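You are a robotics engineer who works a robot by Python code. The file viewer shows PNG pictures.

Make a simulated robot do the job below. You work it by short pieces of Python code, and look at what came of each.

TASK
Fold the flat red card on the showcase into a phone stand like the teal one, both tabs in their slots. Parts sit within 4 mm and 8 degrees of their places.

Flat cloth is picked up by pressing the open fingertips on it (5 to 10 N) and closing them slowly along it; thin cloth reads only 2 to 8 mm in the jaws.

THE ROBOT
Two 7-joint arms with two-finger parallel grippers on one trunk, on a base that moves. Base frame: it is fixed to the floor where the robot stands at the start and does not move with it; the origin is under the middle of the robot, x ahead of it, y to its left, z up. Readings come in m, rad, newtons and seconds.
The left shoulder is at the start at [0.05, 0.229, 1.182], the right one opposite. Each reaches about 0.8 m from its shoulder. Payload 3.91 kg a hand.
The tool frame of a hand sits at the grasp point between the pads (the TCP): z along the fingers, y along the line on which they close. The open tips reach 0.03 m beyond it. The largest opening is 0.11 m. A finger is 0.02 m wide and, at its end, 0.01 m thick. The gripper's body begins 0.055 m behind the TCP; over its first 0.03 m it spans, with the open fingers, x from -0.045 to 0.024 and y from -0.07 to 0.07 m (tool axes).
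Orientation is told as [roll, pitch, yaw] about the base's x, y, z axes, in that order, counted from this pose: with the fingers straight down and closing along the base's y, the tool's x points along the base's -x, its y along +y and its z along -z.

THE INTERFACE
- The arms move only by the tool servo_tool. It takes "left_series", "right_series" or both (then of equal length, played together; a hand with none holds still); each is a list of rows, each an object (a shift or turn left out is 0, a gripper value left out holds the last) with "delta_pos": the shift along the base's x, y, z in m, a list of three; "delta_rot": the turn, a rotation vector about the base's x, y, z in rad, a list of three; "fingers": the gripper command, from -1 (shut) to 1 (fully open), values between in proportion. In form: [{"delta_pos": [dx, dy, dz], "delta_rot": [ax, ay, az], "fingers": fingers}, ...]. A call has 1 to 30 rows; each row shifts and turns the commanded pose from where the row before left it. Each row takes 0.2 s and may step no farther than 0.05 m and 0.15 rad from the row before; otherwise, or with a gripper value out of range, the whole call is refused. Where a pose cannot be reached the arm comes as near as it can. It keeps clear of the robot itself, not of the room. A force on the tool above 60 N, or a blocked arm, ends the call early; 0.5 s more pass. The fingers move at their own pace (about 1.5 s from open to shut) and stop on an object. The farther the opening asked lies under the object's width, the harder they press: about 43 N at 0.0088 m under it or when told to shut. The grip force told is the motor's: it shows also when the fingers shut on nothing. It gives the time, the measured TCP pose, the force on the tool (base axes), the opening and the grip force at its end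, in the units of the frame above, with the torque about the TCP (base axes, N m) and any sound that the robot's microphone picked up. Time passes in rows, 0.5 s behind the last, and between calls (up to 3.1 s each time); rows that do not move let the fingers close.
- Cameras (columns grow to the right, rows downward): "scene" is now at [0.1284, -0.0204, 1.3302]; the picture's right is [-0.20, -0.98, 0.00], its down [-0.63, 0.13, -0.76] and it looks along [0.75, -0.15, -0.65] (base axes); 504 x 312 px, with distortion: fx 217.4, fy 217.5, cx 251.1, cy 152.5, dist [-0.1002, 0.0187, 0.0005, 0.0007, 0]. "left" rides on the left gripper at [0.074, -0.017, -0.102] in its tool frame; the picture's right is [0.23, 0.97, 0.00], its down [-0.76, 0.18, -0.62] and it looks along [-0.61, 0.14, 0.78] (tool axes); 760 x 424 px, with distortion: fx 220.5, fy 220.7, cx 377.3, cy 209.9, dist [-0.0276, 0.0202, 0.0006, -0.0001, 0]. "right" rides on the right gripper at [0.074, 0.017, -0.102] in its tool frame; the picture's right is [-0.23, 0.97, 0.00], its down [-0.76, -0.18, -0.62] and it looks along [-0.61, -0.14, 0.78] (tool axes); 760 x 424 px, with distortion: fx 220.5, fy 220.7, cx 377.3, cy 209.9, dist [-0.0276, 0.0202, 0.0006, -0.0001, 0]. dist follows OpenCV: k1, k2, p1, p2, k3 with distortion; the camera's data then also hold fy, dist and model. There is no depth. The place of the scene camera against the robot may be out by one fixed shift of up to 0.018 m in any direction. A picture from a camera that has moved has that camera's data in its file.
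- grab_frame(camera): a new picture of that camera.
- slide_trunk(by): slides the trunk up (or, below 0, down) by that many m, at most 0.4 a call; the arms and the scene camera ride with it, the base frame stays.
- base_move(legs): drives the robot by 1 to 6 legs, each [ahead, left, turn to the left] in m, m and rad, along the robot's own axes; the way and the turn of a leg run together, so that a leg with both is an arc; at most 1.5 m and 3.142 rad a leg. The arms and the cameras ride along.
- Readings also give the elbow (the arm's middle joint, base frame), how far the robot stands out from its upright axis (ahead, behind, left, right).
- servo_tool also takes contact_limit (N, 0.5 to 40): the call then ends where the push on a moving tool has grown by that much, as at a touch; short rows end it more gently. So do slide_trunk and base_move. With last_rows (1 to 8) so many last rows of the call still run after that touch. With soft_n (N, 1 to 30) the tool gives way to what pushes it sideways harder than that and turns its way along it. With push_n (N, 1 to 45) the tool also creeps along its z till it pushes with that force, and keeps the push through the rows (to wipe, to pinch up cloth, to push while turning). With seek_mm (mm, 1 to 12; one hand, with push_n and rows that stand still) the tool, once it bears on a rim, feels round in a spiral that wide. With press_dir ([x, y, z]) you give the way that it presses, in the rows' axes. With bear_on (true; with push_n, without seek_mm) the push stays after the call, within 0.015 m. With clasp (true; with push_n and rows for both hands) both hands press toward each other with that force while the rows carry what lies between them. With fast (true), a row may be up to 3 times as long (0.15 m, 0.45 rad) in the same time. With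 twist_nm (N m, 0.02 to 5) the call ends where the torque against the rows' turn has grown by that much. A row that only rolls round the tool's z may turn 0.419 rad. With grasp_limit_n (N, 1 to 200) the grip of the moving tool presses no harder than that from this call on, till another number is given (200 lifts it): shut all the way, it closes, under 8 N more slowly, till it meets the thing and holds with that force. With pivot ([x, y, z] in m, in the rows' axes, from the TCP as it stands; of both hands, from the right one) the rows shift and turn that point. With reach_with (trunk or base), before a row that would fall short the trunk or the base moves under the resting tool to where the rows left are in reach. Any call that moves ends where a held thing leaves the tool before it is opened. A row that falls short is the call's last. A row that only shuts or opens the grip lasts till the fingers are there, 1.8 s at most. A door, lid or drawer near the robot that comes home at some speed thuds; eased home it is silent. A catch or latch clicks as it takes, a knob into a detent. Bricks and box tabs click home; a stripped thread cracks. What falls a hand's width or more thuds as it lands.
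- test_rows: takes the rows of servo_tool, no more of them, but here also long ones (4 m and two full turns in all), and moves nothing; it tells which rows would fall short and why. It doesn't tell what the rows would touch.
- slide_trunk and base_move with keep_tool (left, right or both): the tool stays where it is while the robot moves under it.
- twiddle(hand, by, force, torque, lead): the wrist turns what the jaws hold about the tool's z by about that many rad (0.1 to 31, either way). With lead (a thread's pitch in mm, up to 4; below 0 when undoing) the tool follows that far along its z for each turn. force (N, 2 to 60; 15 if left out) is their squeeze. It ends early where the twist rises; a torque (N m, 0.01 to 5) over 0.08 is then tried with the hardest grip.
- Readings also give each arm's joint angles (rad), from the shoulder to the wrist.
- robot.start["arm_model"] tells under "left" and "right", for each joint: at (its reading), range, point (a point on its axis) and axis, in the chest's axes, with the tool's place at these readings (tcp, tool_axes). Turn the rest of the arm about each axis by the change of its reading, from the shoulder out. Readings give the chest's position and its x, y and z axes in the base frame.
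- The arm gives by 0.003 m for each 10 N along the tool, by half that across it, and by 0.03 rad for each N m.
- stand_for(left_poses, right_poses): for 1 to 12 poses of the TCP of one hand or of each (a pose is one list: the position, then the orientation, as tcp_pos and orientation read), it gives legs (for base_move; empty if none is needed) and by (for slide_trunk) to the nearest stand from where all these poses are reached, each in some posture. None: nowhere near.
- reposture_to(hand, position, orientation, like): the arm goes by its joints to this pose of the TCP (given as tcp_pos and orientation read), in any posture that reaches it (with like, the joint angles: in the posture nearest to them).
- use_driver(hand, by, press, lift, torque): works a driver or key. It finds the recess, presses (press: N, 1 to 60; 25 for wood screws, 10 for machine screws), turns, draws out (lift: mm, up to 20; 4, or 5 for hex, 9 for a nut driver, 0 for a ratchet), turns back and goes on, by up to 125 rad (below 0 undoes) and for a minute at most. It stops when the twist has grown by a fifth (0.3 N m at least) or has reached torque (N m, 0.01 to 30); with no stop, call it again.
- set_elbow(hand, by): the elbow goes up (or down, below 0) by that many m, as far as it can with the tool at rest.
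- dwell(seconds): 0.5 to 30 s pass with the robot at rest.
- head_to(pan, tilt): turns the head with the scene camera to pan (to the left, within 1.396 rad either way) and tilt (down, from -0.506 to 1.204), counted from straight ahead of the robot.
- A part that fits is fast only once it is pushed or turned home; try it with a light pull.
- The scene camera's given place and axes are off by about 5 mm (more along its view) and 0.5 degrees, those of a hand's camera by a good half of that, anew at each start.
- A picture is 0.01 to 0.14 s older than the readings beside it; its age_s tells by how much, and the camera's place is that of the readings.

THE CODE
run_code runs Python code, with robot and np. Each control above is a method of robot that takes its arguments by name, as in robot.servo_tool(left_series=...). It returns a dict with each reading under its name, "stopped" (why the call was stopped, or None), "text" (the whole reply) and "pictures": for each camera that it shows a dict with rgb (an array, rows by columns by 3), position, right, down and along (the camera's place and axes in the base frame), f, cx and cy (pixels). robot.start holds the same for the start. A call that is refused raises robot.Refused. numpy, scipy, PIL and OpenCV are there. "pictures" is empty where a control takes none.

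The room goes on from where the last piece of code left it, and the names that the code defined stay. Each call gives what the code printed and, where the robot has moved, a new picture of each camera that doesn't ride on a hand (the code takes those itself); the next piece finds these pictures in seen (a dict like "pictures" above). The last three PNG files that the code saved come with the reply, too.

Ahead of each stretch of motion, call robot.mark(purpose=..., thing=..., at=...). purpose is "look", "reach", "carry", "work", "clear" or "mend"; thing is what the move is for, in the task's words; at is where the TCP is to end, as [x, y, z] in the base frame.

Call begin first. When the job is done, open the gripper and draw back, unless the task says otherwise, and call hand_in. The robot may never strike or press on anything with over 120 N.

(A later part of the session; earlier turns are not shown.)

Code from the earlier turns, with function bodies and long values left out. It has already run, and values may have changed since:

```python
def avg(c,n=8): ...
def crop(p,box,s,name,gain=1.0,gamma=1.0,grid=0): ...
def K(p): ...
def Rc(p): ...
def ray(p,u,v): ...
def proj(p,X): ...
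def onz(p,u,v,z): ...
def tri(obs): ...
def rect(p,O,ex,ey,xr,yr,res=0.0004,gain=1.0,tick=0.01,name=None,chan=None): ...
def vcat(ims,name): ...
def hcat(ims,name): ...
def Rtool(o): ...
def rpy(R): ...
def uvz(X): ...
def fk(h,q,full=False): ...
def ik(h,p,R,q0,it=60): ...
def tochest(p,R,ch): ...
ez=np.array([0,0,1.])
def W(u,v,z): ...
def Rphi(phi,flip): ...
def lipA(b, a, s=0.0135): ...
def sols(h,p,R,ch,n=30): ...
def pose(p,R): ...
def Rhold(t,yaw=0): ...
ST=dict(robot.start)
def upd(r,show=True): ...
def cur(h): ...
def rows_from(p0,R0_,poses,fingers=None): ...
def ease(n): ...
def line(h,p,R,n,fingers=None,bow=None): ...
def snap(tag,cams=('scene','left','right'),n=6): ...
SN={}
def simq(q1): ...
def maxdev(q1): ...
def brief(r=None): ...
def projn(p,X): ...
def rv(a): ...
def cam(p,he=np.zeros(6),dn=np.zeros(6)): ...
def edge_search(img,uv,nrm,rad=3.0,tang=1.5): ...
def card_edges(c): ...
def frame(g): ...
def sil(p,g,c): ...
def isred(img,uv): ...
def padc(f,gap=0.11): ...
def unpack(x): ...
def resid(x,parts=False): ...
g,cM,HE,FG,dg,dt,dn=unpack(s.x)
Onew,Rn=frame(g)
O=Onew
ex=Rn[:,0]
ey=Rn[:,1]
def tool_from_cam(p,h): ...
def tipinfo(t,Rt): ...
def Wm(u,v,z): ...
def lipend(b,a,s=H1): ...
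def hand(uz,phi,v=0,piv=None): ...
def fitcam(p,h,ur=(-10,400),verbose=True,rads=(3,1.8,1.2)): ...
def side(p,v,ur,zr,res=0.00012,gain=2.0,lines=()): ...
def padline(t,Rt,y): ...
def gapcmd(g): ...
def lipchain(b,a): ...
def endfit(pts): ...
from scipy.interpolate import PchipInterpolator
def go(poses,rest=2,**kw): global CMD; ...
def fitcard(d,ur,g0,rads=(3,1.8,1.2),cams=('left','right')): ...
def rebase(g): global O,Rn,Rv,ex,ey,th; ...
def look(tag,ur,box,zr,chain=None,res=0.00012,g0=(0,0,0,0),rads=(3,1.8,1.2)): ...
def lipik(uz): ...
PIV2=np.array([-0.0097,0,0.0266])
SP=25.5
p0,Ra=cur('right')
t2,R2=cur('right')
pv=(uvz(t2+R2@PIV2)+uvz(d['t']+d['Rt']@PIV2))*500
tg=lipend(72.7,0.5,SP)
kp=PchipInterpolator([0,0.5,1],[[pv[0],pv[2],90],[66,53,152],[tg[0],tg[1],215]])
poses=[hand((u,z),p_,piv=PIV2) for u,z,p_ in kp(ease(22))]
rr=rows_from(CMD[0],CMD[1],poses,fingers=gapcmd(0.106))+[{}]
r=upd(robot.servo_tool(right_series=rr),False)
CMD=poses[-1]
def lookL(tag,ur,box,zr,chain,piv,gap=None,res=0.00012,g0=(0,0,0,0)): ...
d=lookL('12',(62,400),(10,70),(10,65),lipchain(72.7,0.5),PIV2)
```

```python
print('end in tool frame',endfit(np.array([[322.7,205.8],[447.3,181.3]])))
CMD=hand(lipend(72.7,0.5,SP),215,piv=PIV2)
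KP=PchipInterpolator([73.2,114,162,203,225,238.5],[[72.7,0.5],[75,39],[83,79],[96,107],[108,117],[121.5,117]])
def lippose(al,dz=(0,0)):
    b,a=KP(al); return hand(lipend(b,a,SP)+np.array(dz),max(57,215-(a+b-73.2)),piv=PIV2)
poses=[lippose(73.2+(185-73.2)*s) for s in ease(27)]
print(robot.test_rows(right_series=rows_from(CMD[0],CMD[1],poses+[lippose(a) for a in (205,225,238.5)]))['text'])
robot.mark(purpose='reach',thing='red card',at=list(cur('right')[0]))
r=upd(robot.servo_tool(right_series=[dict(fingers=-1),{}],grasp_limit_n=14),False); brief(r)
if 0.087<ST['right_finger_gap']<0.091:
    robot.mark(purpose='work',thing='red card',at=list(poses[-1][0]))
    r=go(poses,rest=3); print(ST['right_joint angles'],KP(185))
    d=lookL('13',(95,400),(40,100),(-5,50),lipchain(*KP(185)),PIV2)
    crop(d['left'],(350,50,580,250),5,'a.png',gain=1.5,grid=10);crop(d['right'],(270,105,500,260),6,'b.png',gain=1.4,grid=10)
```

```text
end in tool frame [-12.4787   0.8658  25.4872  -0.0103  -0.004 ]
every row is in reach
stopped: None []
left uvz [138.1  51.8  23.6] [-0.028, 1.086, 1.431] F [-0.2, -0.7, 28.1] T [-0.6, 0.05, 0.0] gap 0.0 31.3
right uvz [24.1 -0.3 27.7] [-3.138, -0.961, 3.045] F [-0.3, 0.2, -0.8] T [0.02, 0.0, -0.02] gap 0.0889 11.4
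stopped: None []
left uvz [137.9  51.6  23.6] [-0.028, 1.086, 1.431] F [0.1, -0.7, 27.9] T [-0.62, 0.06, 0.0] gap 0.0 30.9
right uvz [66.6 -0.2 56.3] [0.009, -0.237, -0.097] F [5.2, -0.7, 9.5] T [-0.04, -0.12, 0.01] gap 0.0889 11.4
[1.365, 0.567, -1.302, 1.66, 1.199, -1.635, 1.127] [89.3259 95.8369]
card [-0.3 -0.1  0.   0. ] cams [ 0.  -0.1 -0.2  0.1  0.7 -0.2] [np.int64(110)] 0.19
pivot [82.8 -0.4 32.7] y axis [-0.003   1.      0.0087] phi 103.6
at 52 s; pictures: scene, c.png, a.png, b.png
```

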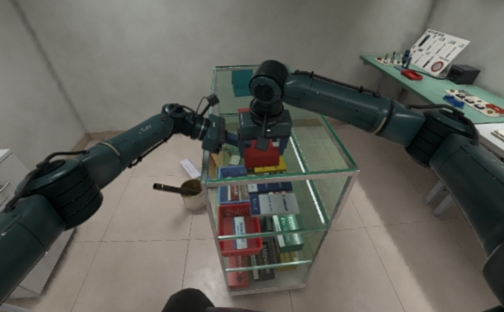

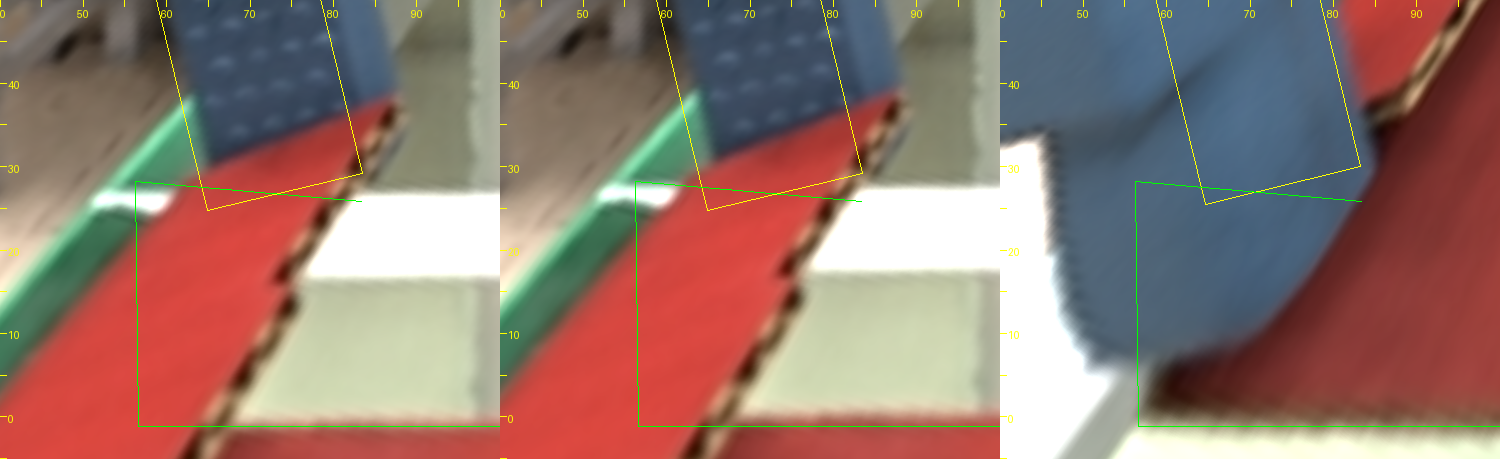

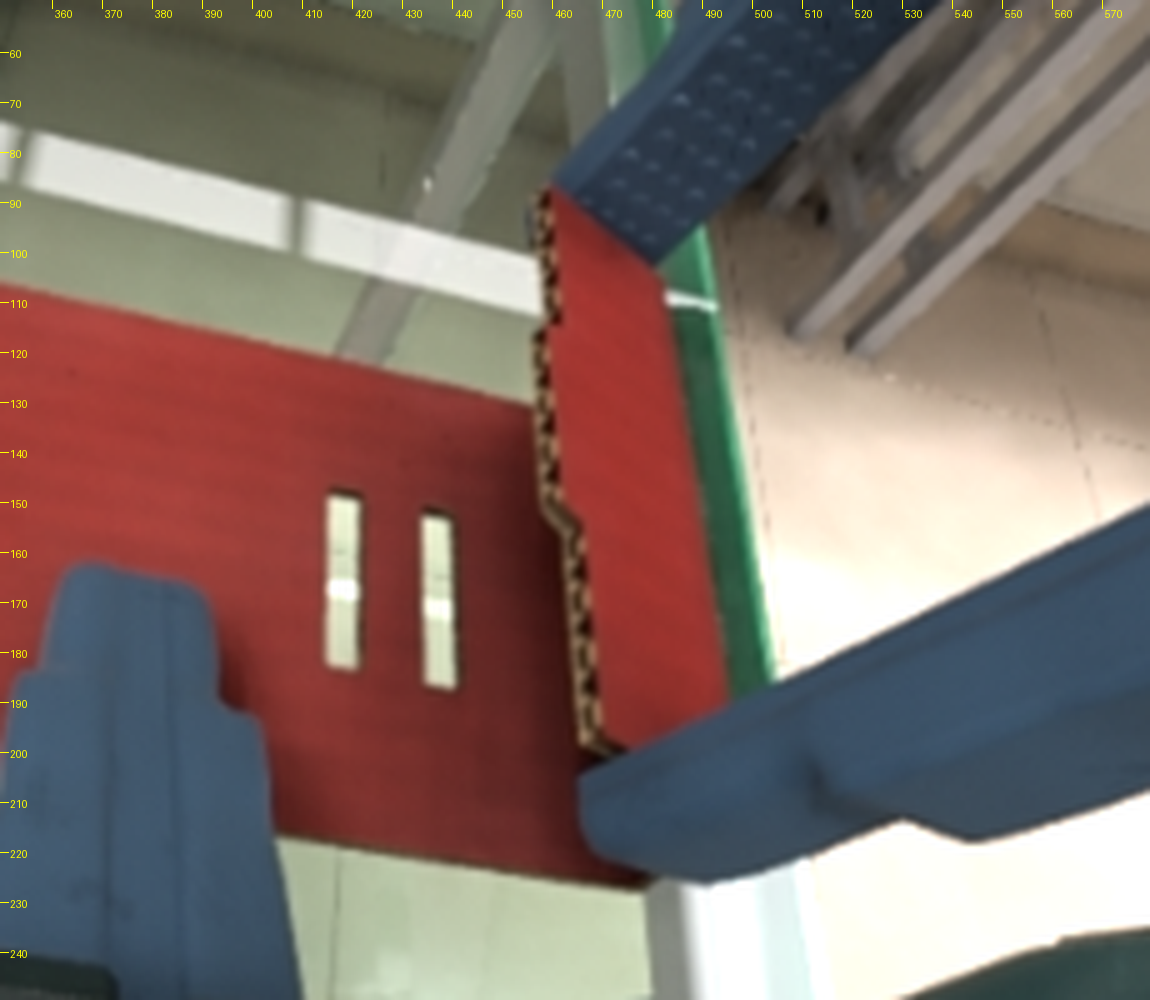

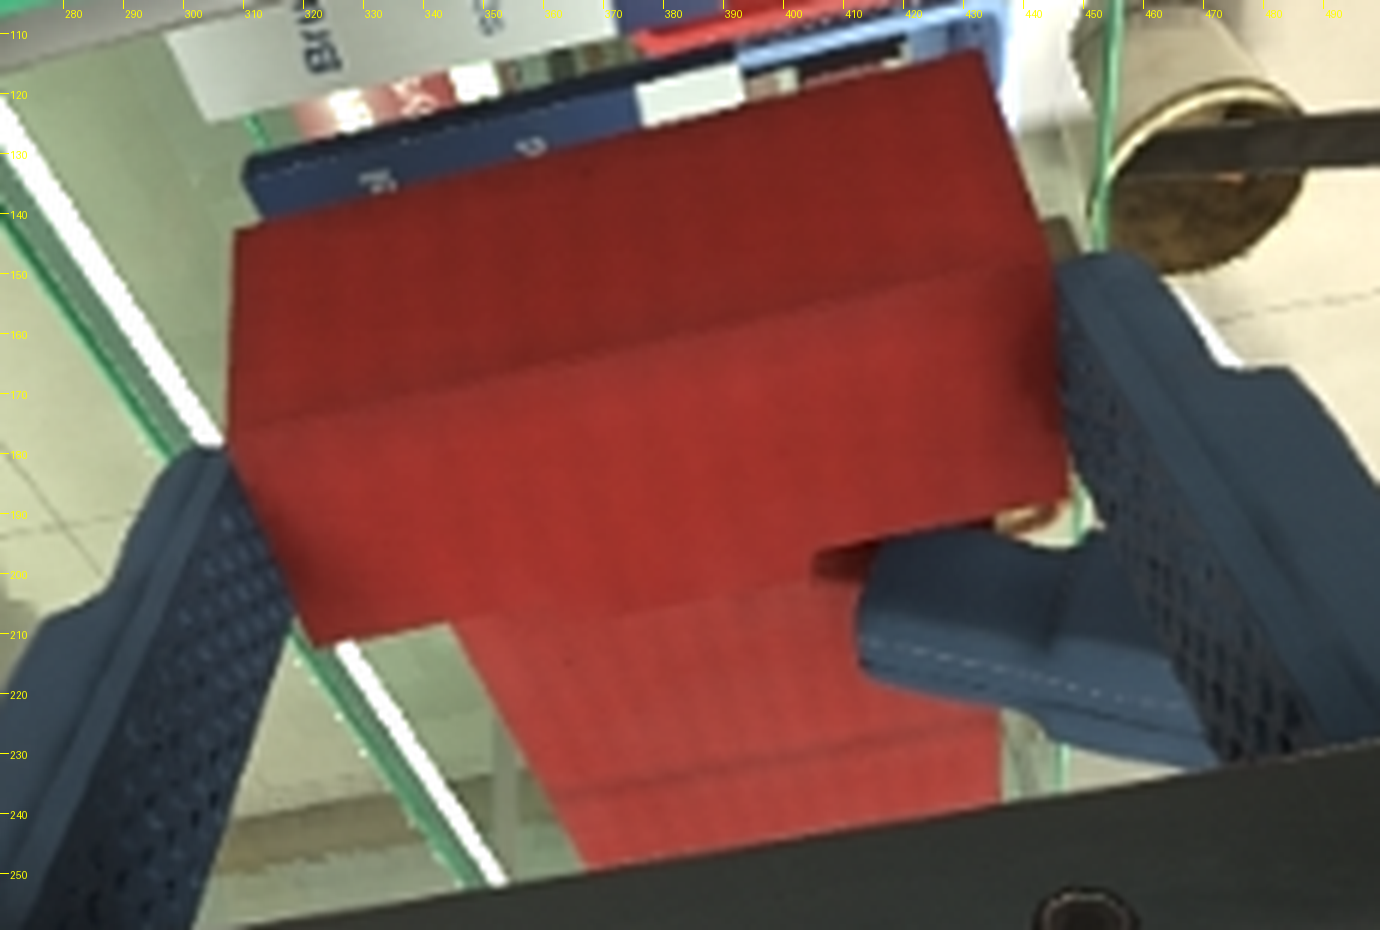

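```python
r=upd(robot.dwell(seconds=1.0),False); brief(r); print(r['text'][-500:])
d=snap('14',cams=('left','right'),n=8)
g,(cl,)=fitcard(d,(80,400),(0,0,0,0),cams=('left',)); rebase(g)
cr=cam(d['right'],HE['right']); t,Rt=tool_from_cam(cr,'right'); print(uvz(t)*1000)
hcat([side(c_,v,(45,100),(-5,50),res=0.0001,lines=[(padline(t,Rt,v/1000),(255,255,0)),(lipchain(101,58),(0,255,0))]) for c_,v in [(cl,-45),(cr,-45),(cr,45)]],'c.png')
```

```text
stopped: None []
left uvz [138.2  51.7  23.6] [-0.028, 1.086, 1.431] F [0.8, -0.2, 27.6] T [-0.65, 0.06, 0.02] gap 0.0 31.0
right uvz [66.8 -0.1 56.3] [0.009, -0.237, -0.097] F [4.4, 0.4, 9.2] T [-0.06, -0.16, -0.02] gap 0.0889 11.7
 force: [4.27, 0.1, 9.46]
right_torque: [-0.06, -0.16, -0.02]
right_finger_gap: 0.0889
right_finger_force: 11.7
right_joint angles: [1.365, 0.567, -1.302, 1.66, 1.199, -1.635, 1.127]
right_elbow: [0.3167, -0.3778, 1.1337]
trunk travel left (down, up): [-0.402, 0.101]
robot x, y, heading: [0.0002, 0.0005, 0.002]
stands out: [0.663, 0.295, 0.295, 0.446]
chest position: [-0.0039, 0.0, 1.1829]
chest axes: [[1.0, 0.0, 0.003], [0.0, 1.0, -0.0007], [-0.003, 0.0007, 1.0]]
head pan, tilt: [-0.202, 0.705]
card [-0.  -0.   0.   0.2] cams [ 0.1 -0.1 -0.3  0.   0.6 -0.2] [np.int64(132)] 0.15
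[67.31   -1.2595 56.1795]
at 53 s; pictures: scene, c.png
```

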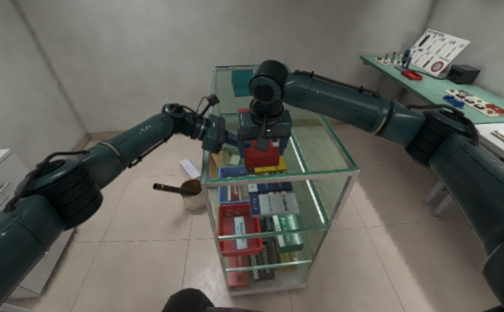

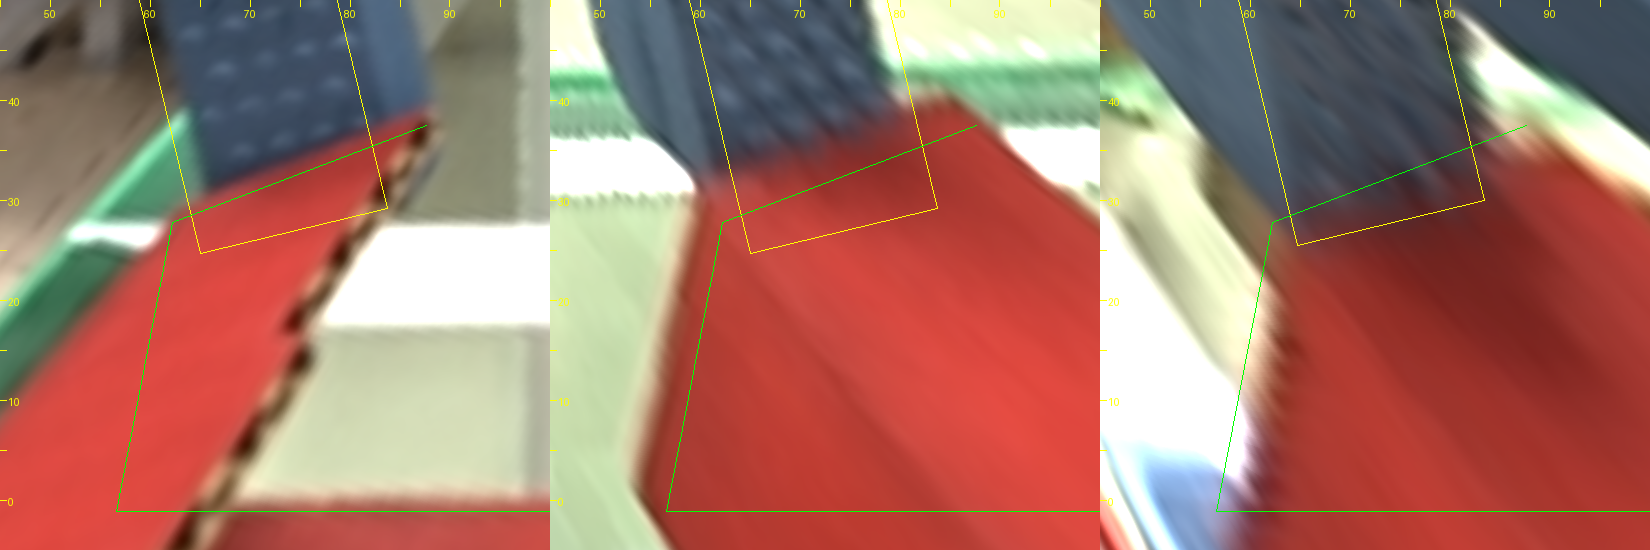

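```python
PIV3=np.array([-0.0097,0,0.0234]); SP3=21.3
c_now=uvz(CMD[0]+CMD[1]@PIV3)*1000; off0=c_now[[0,2]]-lipend(101,58,SP3); print(c_now,off0)
kp=PchipInterpolator([0,0.5,1],[[101,58,103.2],[100,84,80],[101,111,57]])
off1=np.array([-1,-5.])
poses=[hand(lipend(b,a,SP3)+off0*(1-s)+off1*s,p_,piv=PIV3) for s,(b,a,p_) in zip(ease(20),kp(ease(20)))]
print(robot.test_rows(right_series=rows_from(CMD[0],CMD[1],poses+[hand(lipend(121,117,SP3)+[-2,-10],57,piv=PIV3)]))['text'])
robot.mark(purpose='work',thing='red card',at=list(poses[-1][0]))
r=go(poses,rest=4,grasp_limit_n=16); print(ST['right_joint angles'])
def look2(tag,ur,box,zr,chain,piv,res=0.0001,cams=('left','right')):
    d=snap(tag,cams=('left','right'),n=8)
    g,cs=fitcard(d,ur,(0,0,0,0),cams=cams); rebase(g); cl=cs[0]; cr=cs[1] if len(cs)>1 else cam(d['right'],HE['right'])
    t,Rt=tool_from_cam(cr,'right'); t2,R2=cur('right')
    print('pivot vision',np.round(uvz(t+Rt@piv)*1000,1),'reading',np.round(uvz(t2+R2@piv)*1000,1),'cmd',np.round(uvz(CMD[0]+CMD[1]@piv)*1000,1),'y axis',np.round(Rn.T@Rt[:,1],4),'phi',round(np.degrees(np.arctan2(-Rt[2,2],-Rt[:,2]@ex))%360,1))
    hcat([side(c_,v,box,zr,res=res,lines=[(padline(t,Rt,v/1000),(255,255,0)),(chain,(0,255,0))]) for c_,v in [(cl,-45),(cr,-45),(cr,45)]],'c.png')
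    d.update(cl=cl,cr=cr,t=t,Rt=Rt); return d
d=look2('15',(95,400),(45,100),(-5,45),lipchain(101,111),PIV3)
crop(d['left'],(350,50,580,250),5,'a.png',gain=1.5,grid=10);crop(d['right'],(270,105,500,260),6,'b.png',gain=1.4,grid=10)
```

```text
[81.1942  0.0877 29.0708] [-0.9009 -6.2722]
every row is in reach
stopped: None []
left uvz [137.9  51.8  23.6] [-0.028, 1.086, 1.431] F [-0.7, -0.3, 27.7] T [-0.61, 0.11, -0.01] gap 0.0 31.1
right uvz [84.   0.2 44.5] [0.011, 0.575, -0.094] F [5.3, -1.0, 11.6] T [0.1, 0.12, -0.01] gap 0.089 13.5
[1.492, 0.106, -1.534, 0.492, 1.805, -2.018, 0.545]
card [-1.1 -0.6  0.   0.6] cams [ 0.7 -0.5 -0.2  0.   1.9 -0.5  0.6  0.3  0.7 -0.1  0.4  0.1] [np.int64(102), np.int64(25)] 0.15
pivot vision [82.  -0.1 17.6] reading [80.5  1.  19.6] cmd [80.3  0.6 11.4] y axis [0.0034 0.9999 0.0094] phi 57.1
at 58 s; pictures: scene, c.png, a.png, b.png
```

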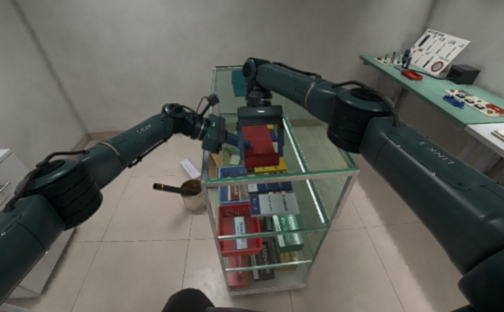

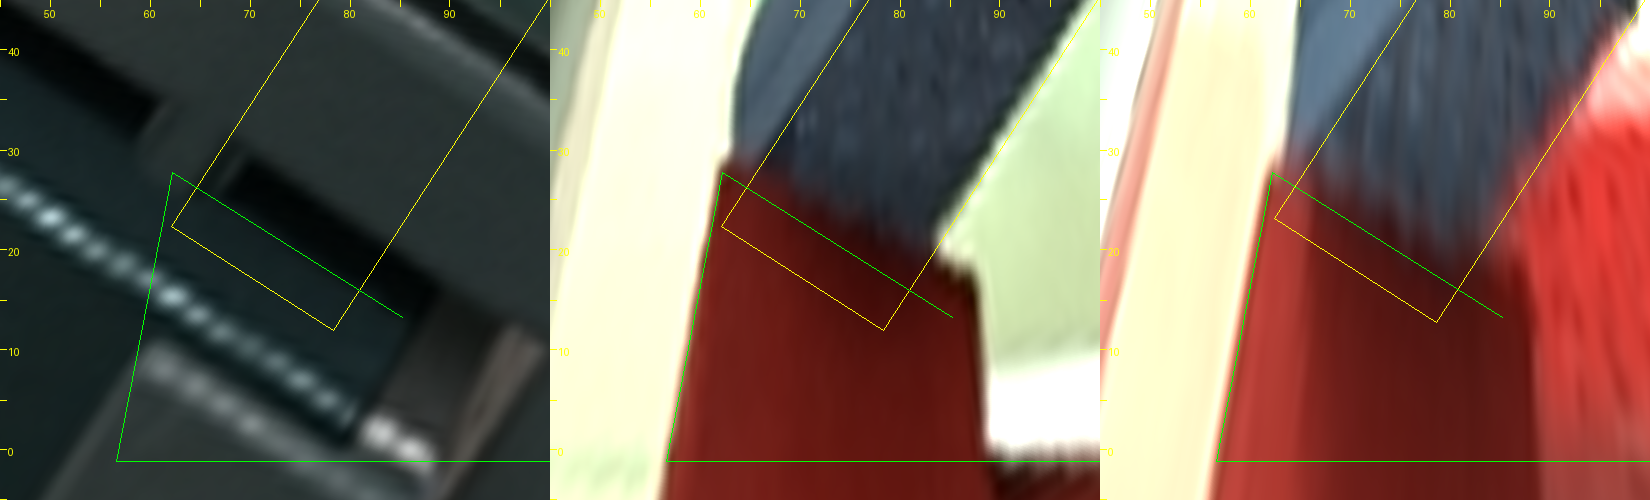

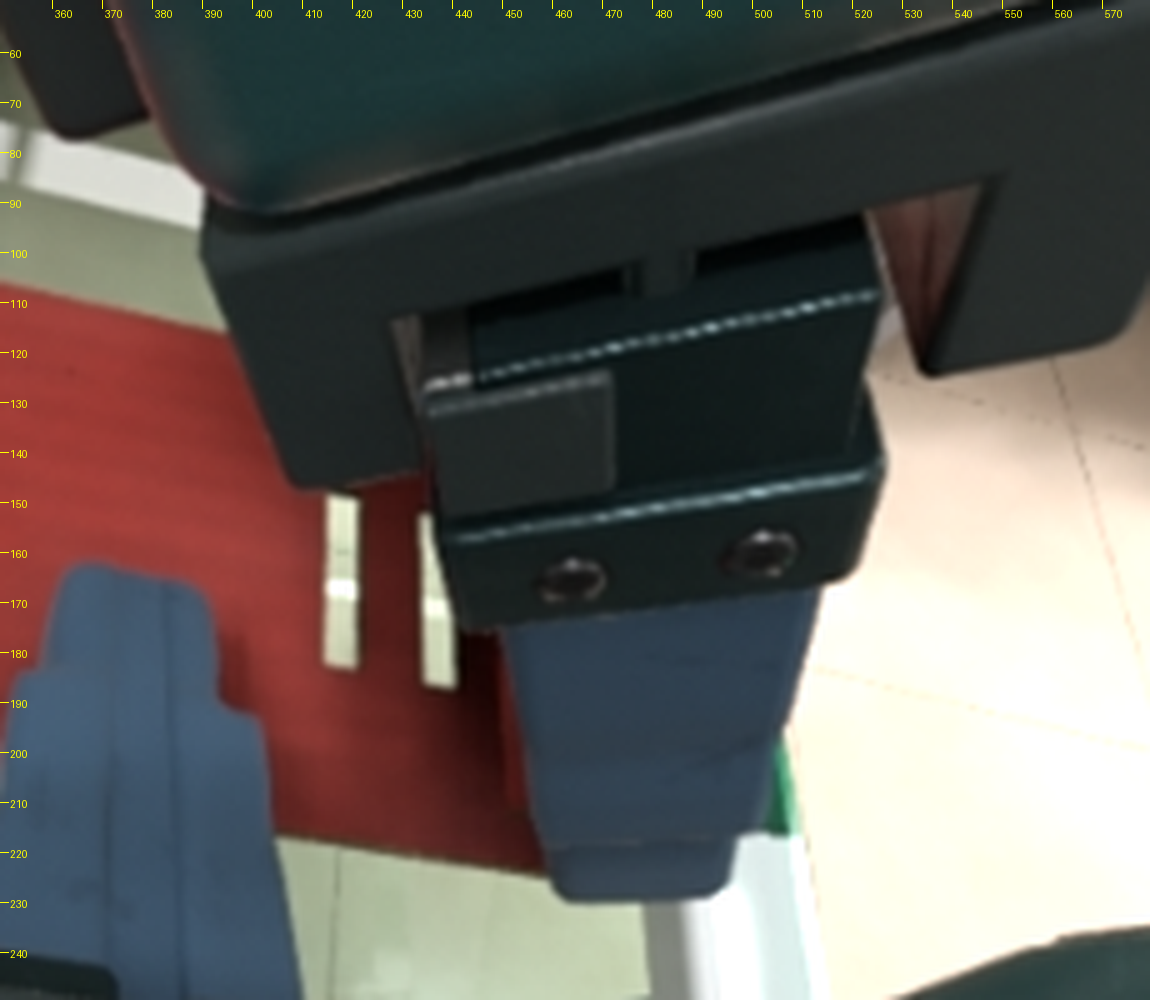

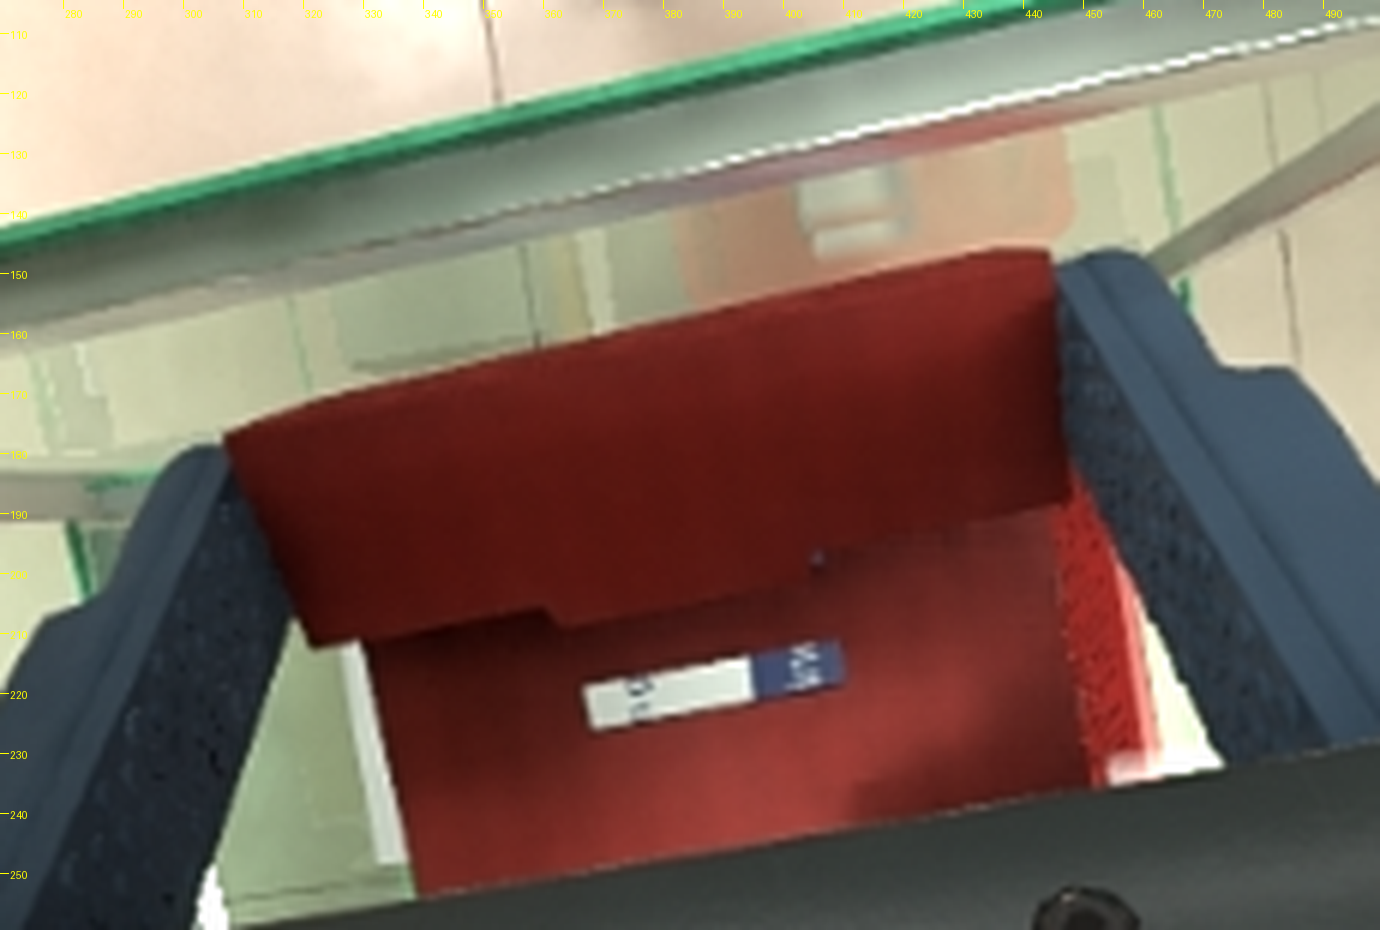

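```python
def shift(du,dv,dz,n): return [(CMD[0]+(ex*du+ey*dv+ez*dz)/1000*s,CMD[1]) for s in ease(n)]
poses=shift(0,-0.3,-11,10)
robot.mark(purpose='work',thing='tab',at=list(poses[-1][0]))
r=go(poses,rest=3); print(ST['right_joint angles'])
d=look2('16',(95,400),(45,100),(-5,45),lipchain(112,114),PIV3)
crop(d['left'],(350,50,580,250),5,'a.png',gain=1.8,grid=10);crop(d['right'],(270,105,500,260),6,'b.png',gain=1.8,grid=10)
```

```text
stopped: None []
left uvz [138.7  52.4  23.6] [-0.028, 1.086, 1.431] F [-0.4, -0.5, 27.5] T [-0.61, 0.05, -0.02] gap 0.0 31.2
right uvz [86.8 -0.1 33.7] [0.01, 0.575, -0.094] F [6.1, 1.0, 16.5] T [0.03, 0.2, 0.01] gap 0.0894 15.1
[1.478, 0.094, -1.534, 0.468, 1.792, -2.009, 0.527]
card [ 0.2  0.8  0.  -0.7] cams [ 0.4  0.  -0.5 -0.4  1.3 -0.5 -0.1  0.2  1.5 -0.1 -0.1  0.2] [np.int64(93), np.int64(24)] 0.18
pivot vision [82.5 -0.2  9.3] reading [82.  -0.6  8.8] cmd [80.1 -0.4  0.4] y axis [0.0051 0.9999 0.0106] phi 57.0
at 60 s; pictures: scene, c.png, a.png, b.png
```

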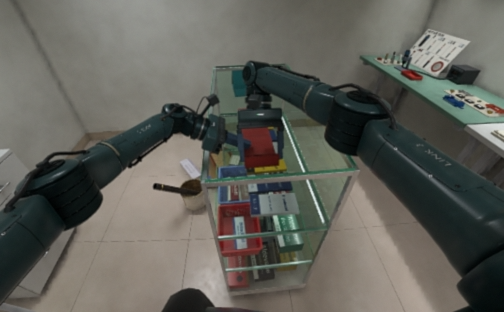

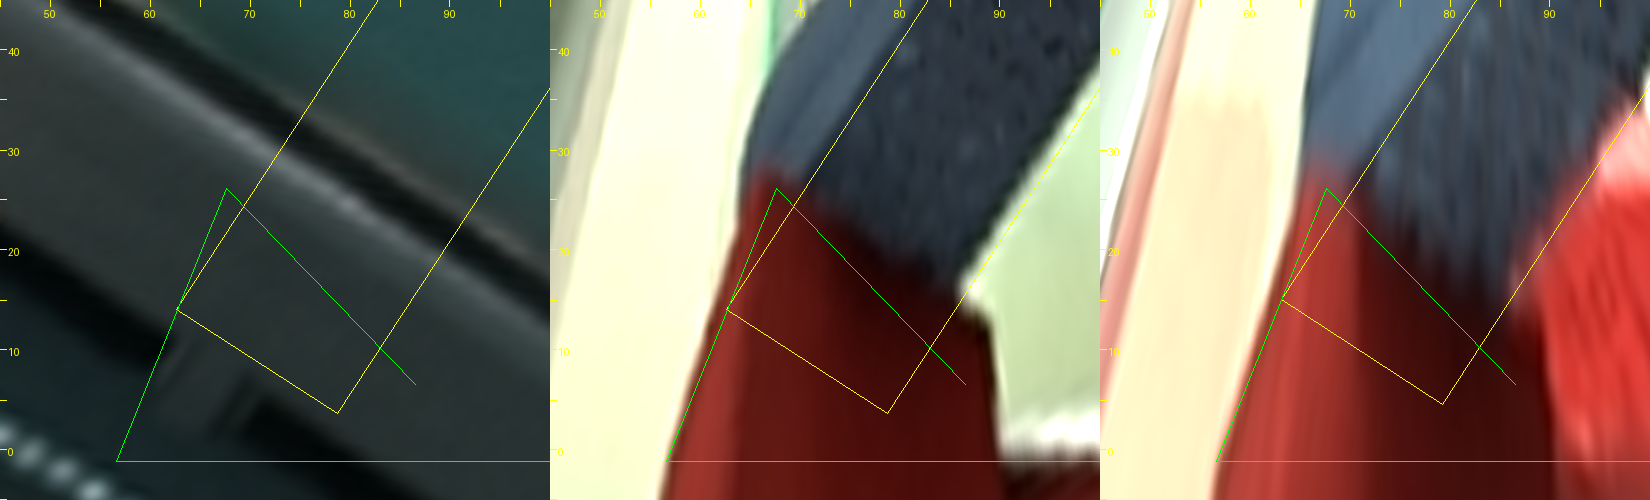

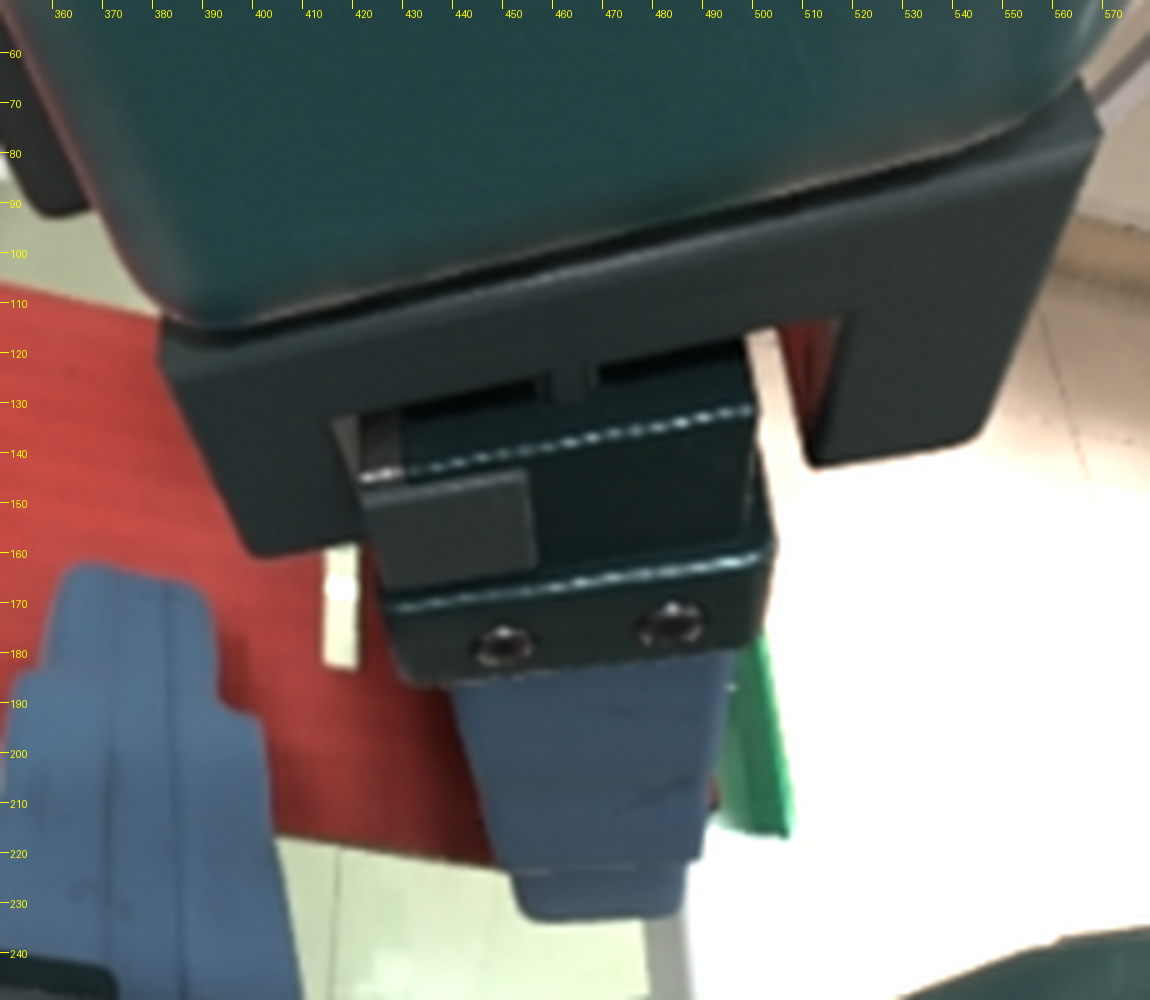

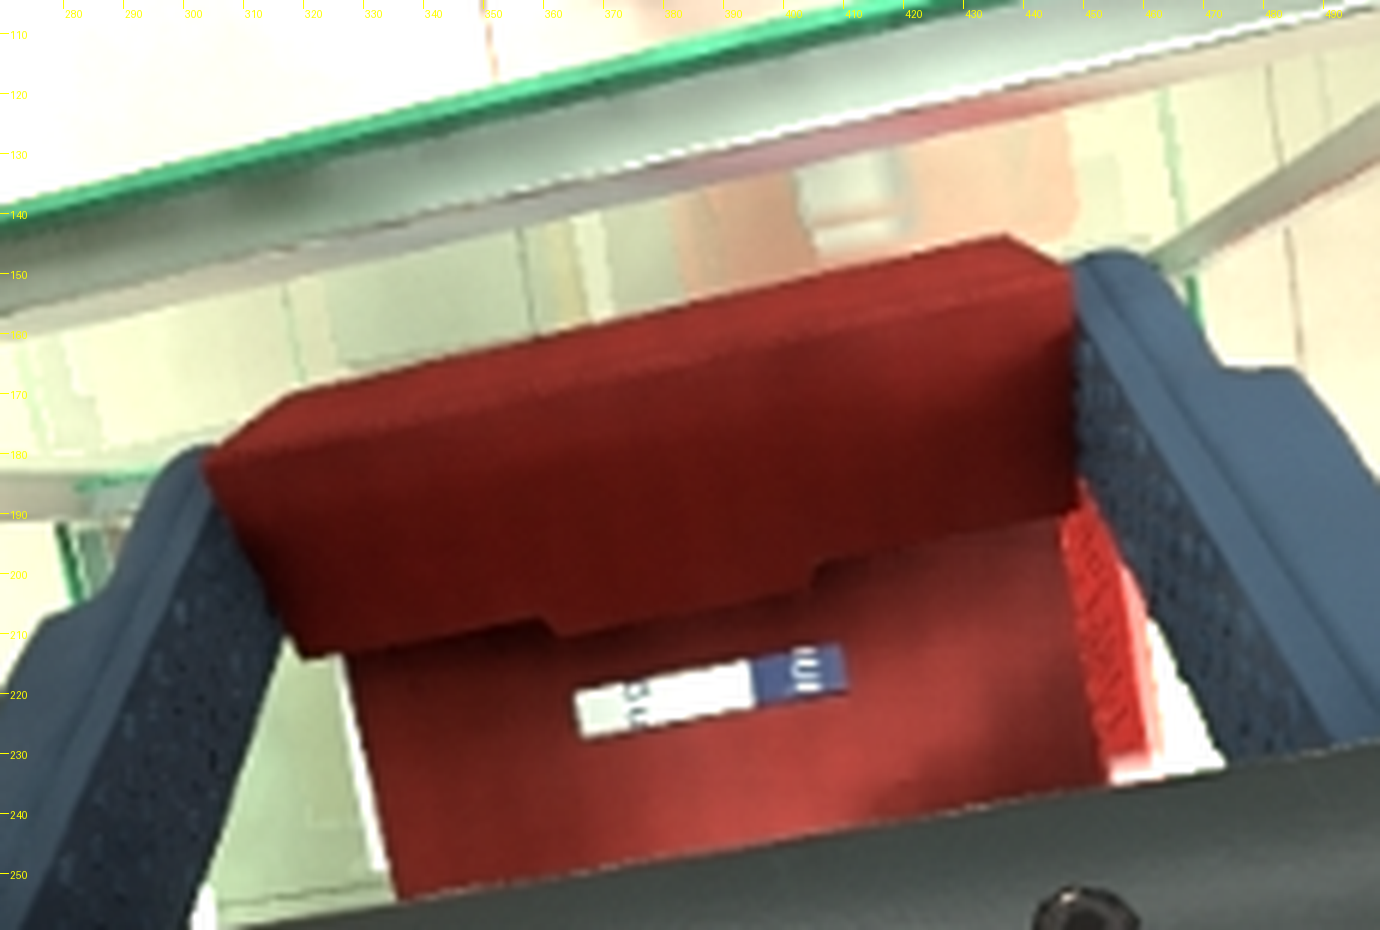

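```python
pv=uvz(CMD[0]+CMD[1]@PIV3)*1000
poses=[hand((pv[0]+2*s,pv[2]+11*s),57,piv=PIV3) for s in (0.45,0.8,1.0)]
rr=rows_from(CMD[0],CMD[1],poses)+[{}]; rr[1]['fingers']=gapcmd(0.102)
robot.mark(purpose='mend',thing='red card',at=list(poses[-1][0]))
r=upd(robot.servo_tool(right_series=rr),False); brief(r); CMD=poses[-1]
d=look2('17',(80,400),(35,90),(-5,60),lipchain(72,55),PIV3)
crop(d['left'],(350,50,580,250),5,'a.png',gain=1.8,grid=10);crop(d['right'],(270,95,500,260),6,'b.png',gain=1.6,grid=10)
```

```text
stopped: None []
left uvz [138.2  50.6  22.4] [-0.027, 1.085, 1.43] F [-0.4, 0.5, 27.2] T [-0.59, 0.06, -0.01] gap 0.0 31.2
right uvz [85.3 -1.5 35.9] [0.001, 0.574, -0.101] F [0.0, 0.9, 0.3] T [-0.04, 0.01, -0.03] gap 0.1024 0.0
card [-0.4 -0.6  0.  -0.5] cams [ 0.8 -0.4 -0.3 -0.1  1.4 -0.1  0.6  0.3  1.5 -0.2  0.4 -0.2] [np.int64(97), np.int64(47)] 0.2
pivot vision [82.2 -0.3 11. ] reading [81.2 -0.8 11. ] cmd [82.6  0.6 11.4] y axis [ 0.0036  1.     -0.0015] phi 57.1
at 61 s; pictures: scene, c.png, a.png, b.png
```

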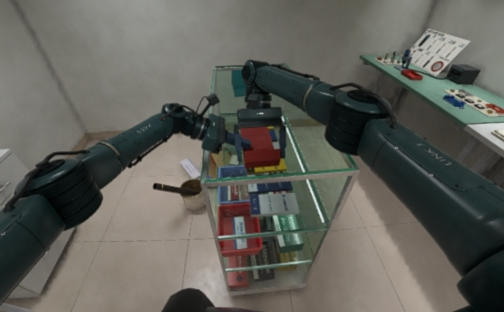

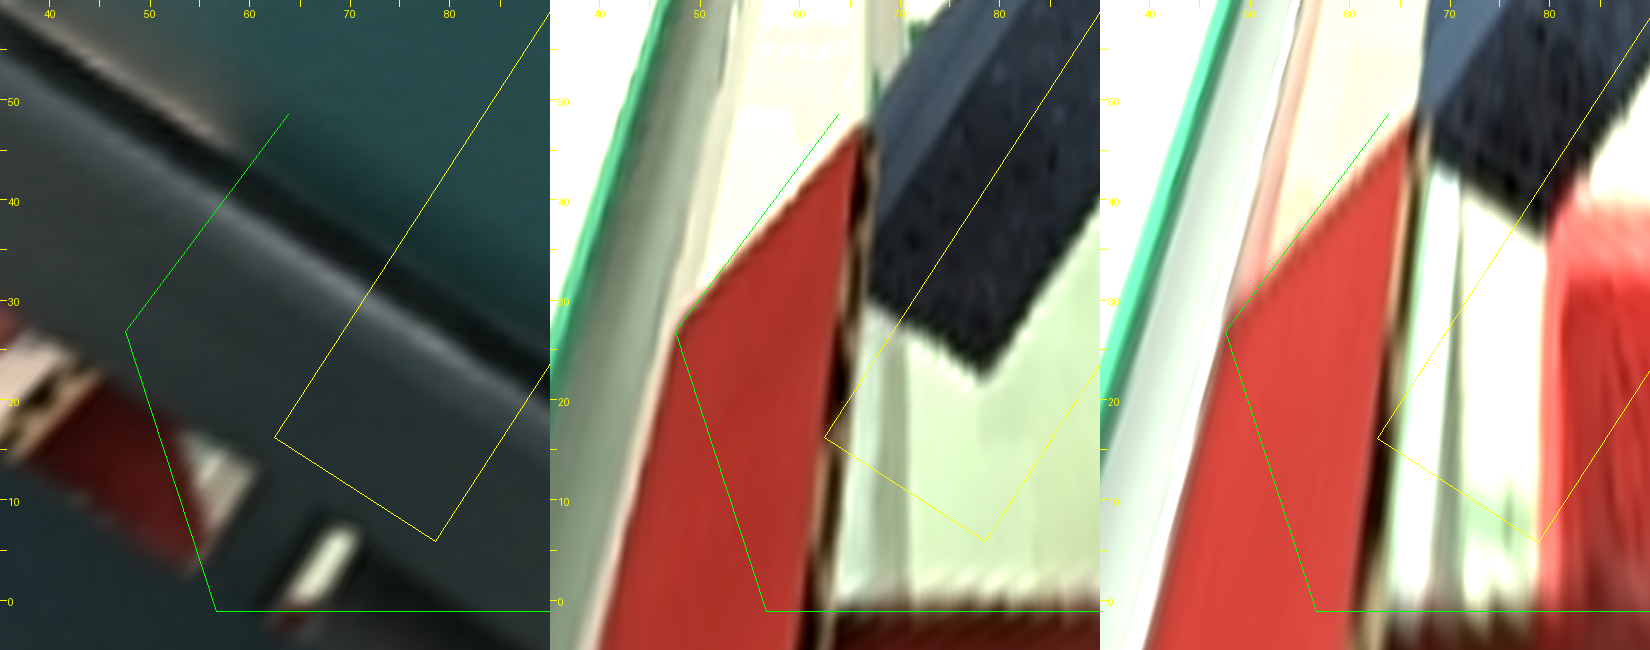

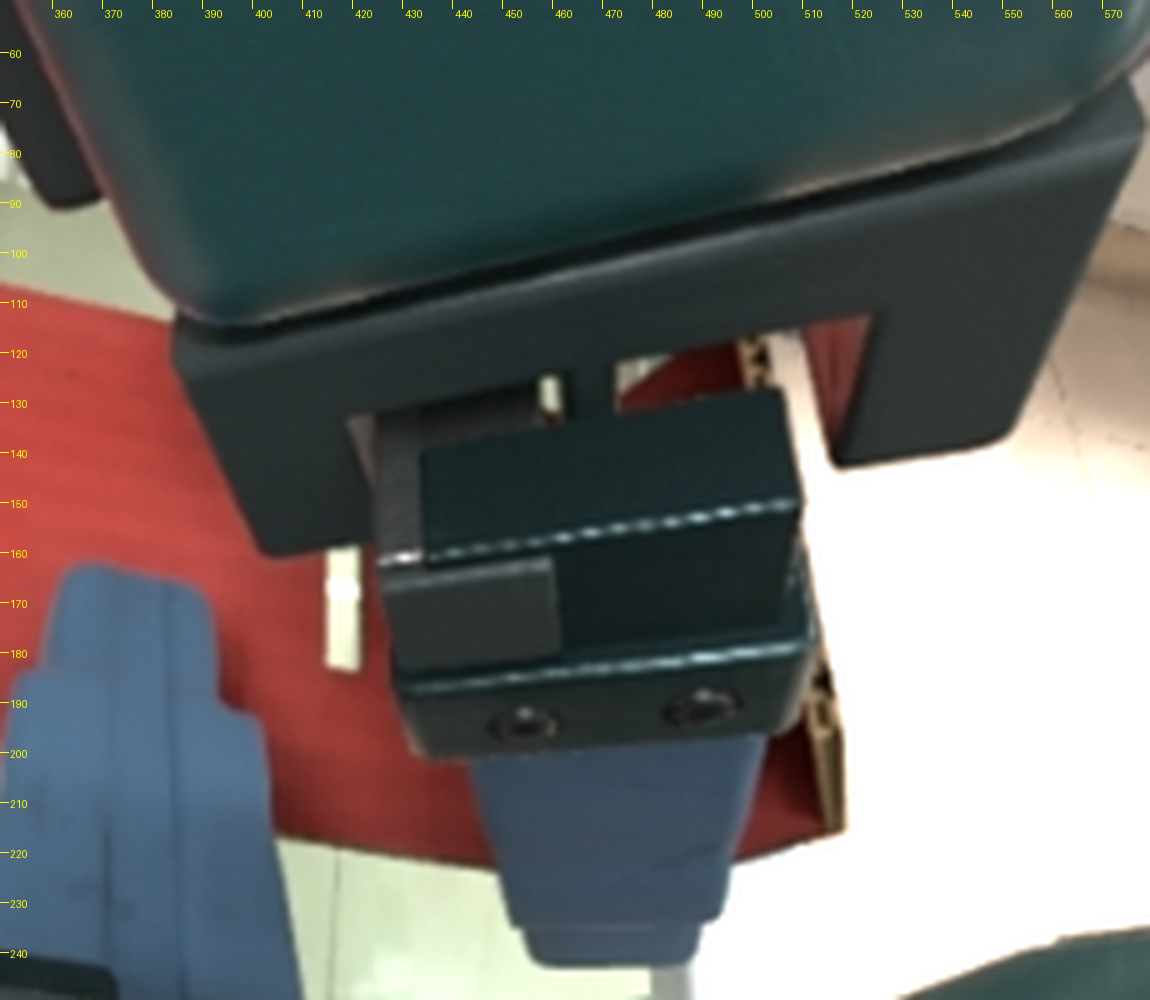

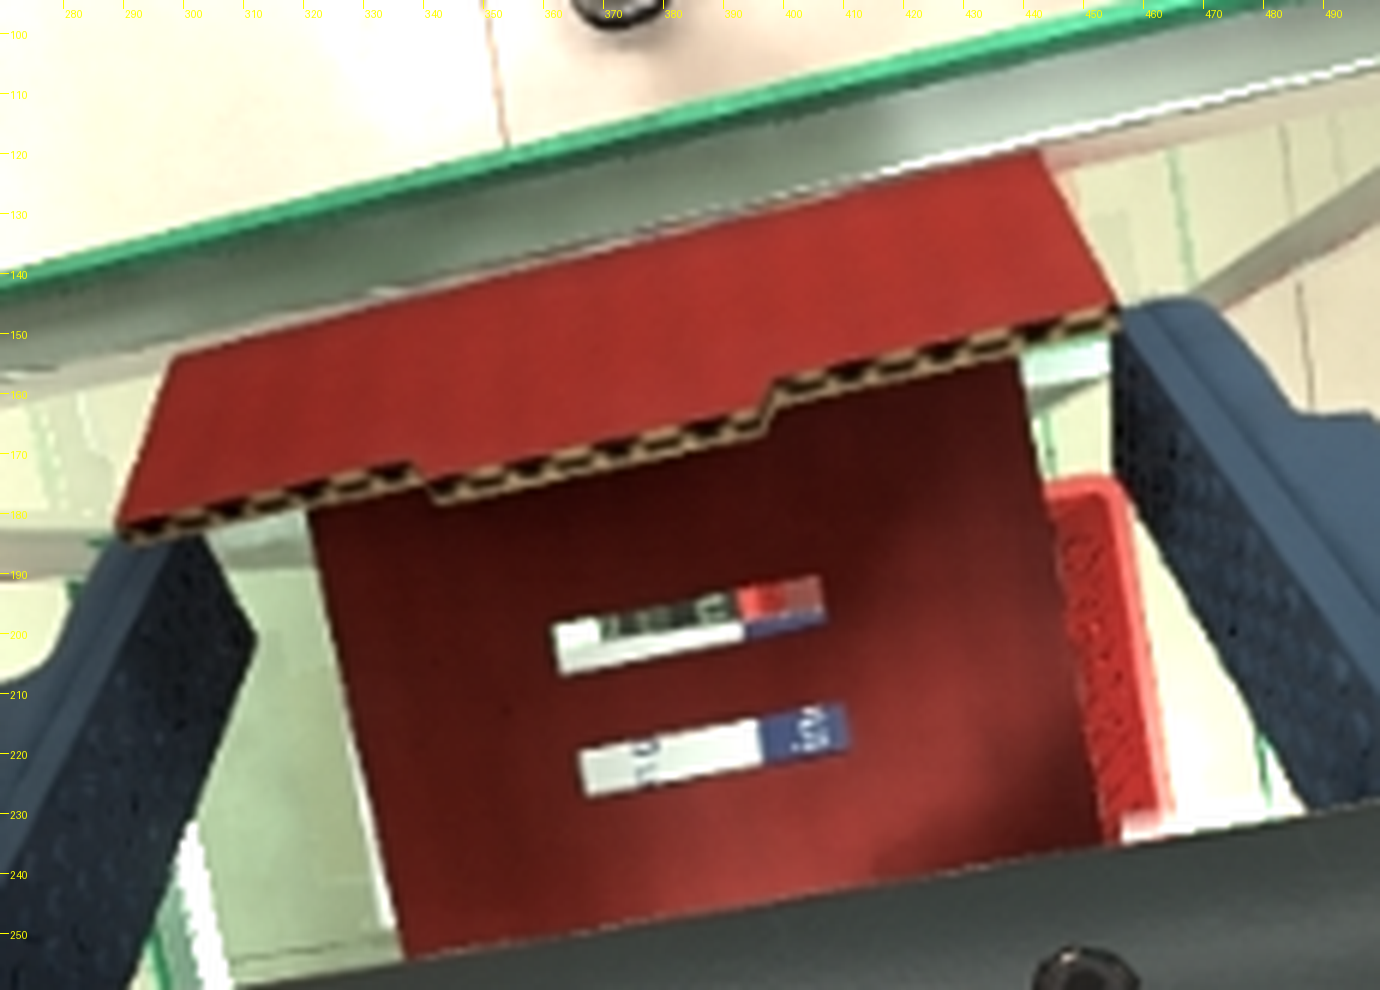

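```python
PIV4=np.array([-0.007,0,0.031])
pv=uvz(CMD[0]+CMD[1]@PIV4)*1000+[-0.7,0,-0.4]; CMD=hand(pv[[0,2]],57,v=-0.5,piv=PIV4); print(pv)
tg=lipend(74.5,57.5)
kp=PchipInterpolator([0,0.5,1],[[pv[0],pv[2],57],[77,34,114],[tg[0],tg[1],172.5]])
poses=[hand((u,z),p_,piv=PIV4) for u,z,p_ in kp(ease(19))]
robot.mark(purpose='mend',thing='red card',at=list(poses[-1][0]))
rr=rows_from(CMD[0],CMD[1],poses,fingers=gapcmd(0.106))+[{}]
r=upd(robot.servo_tool(right_series=rr),False); brief(r); CMD=poses[-1]; print(ST['right_joint angles'])
d=lookL('18',(80,400),(30,90),(10,65),lipchain(74.5,57.5),PIV4); print(tg)
crop(d['left'],(390,50,620,250),5,'a.png',gain=1.5,grid=10);crop(d['right'],(270,105,500,260),6,'b.png',gain=1.4,grid=10)
```

```text
[75.4901  0.6339  6.1192]
stopped: None []
left uvz [138.8  51.4  22.4] [-0.027, 1.085, 1.43] F [0.2, 0.3, 27.6] T [-0.57, 0.06, 0.01] gap 0.0 31.2
right uvz [36.8  0.3 44.6] [0.026, -1.439, -0.118] F [0.2, 0.4, -0.2] T [0.03, 0.0, 0.01] gap 0.1066 0.0
[1.388, 0.604, -2.025, 2.136, -0.262, -1.684, 1.967]
card [ 1.2  0.6  0.  -0.3] cams [ 0.1 -0.1 -0.3  0.  -0.2  0.1] [np.int64(132)] 0.15
pivot [67.4  0.2 47.5] y axis [-0.0062  1.      0.0034] phi 172.5
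[66.9435 47.3943]
at 65 s; pictures: scene, c.png, a.png, b.png
```

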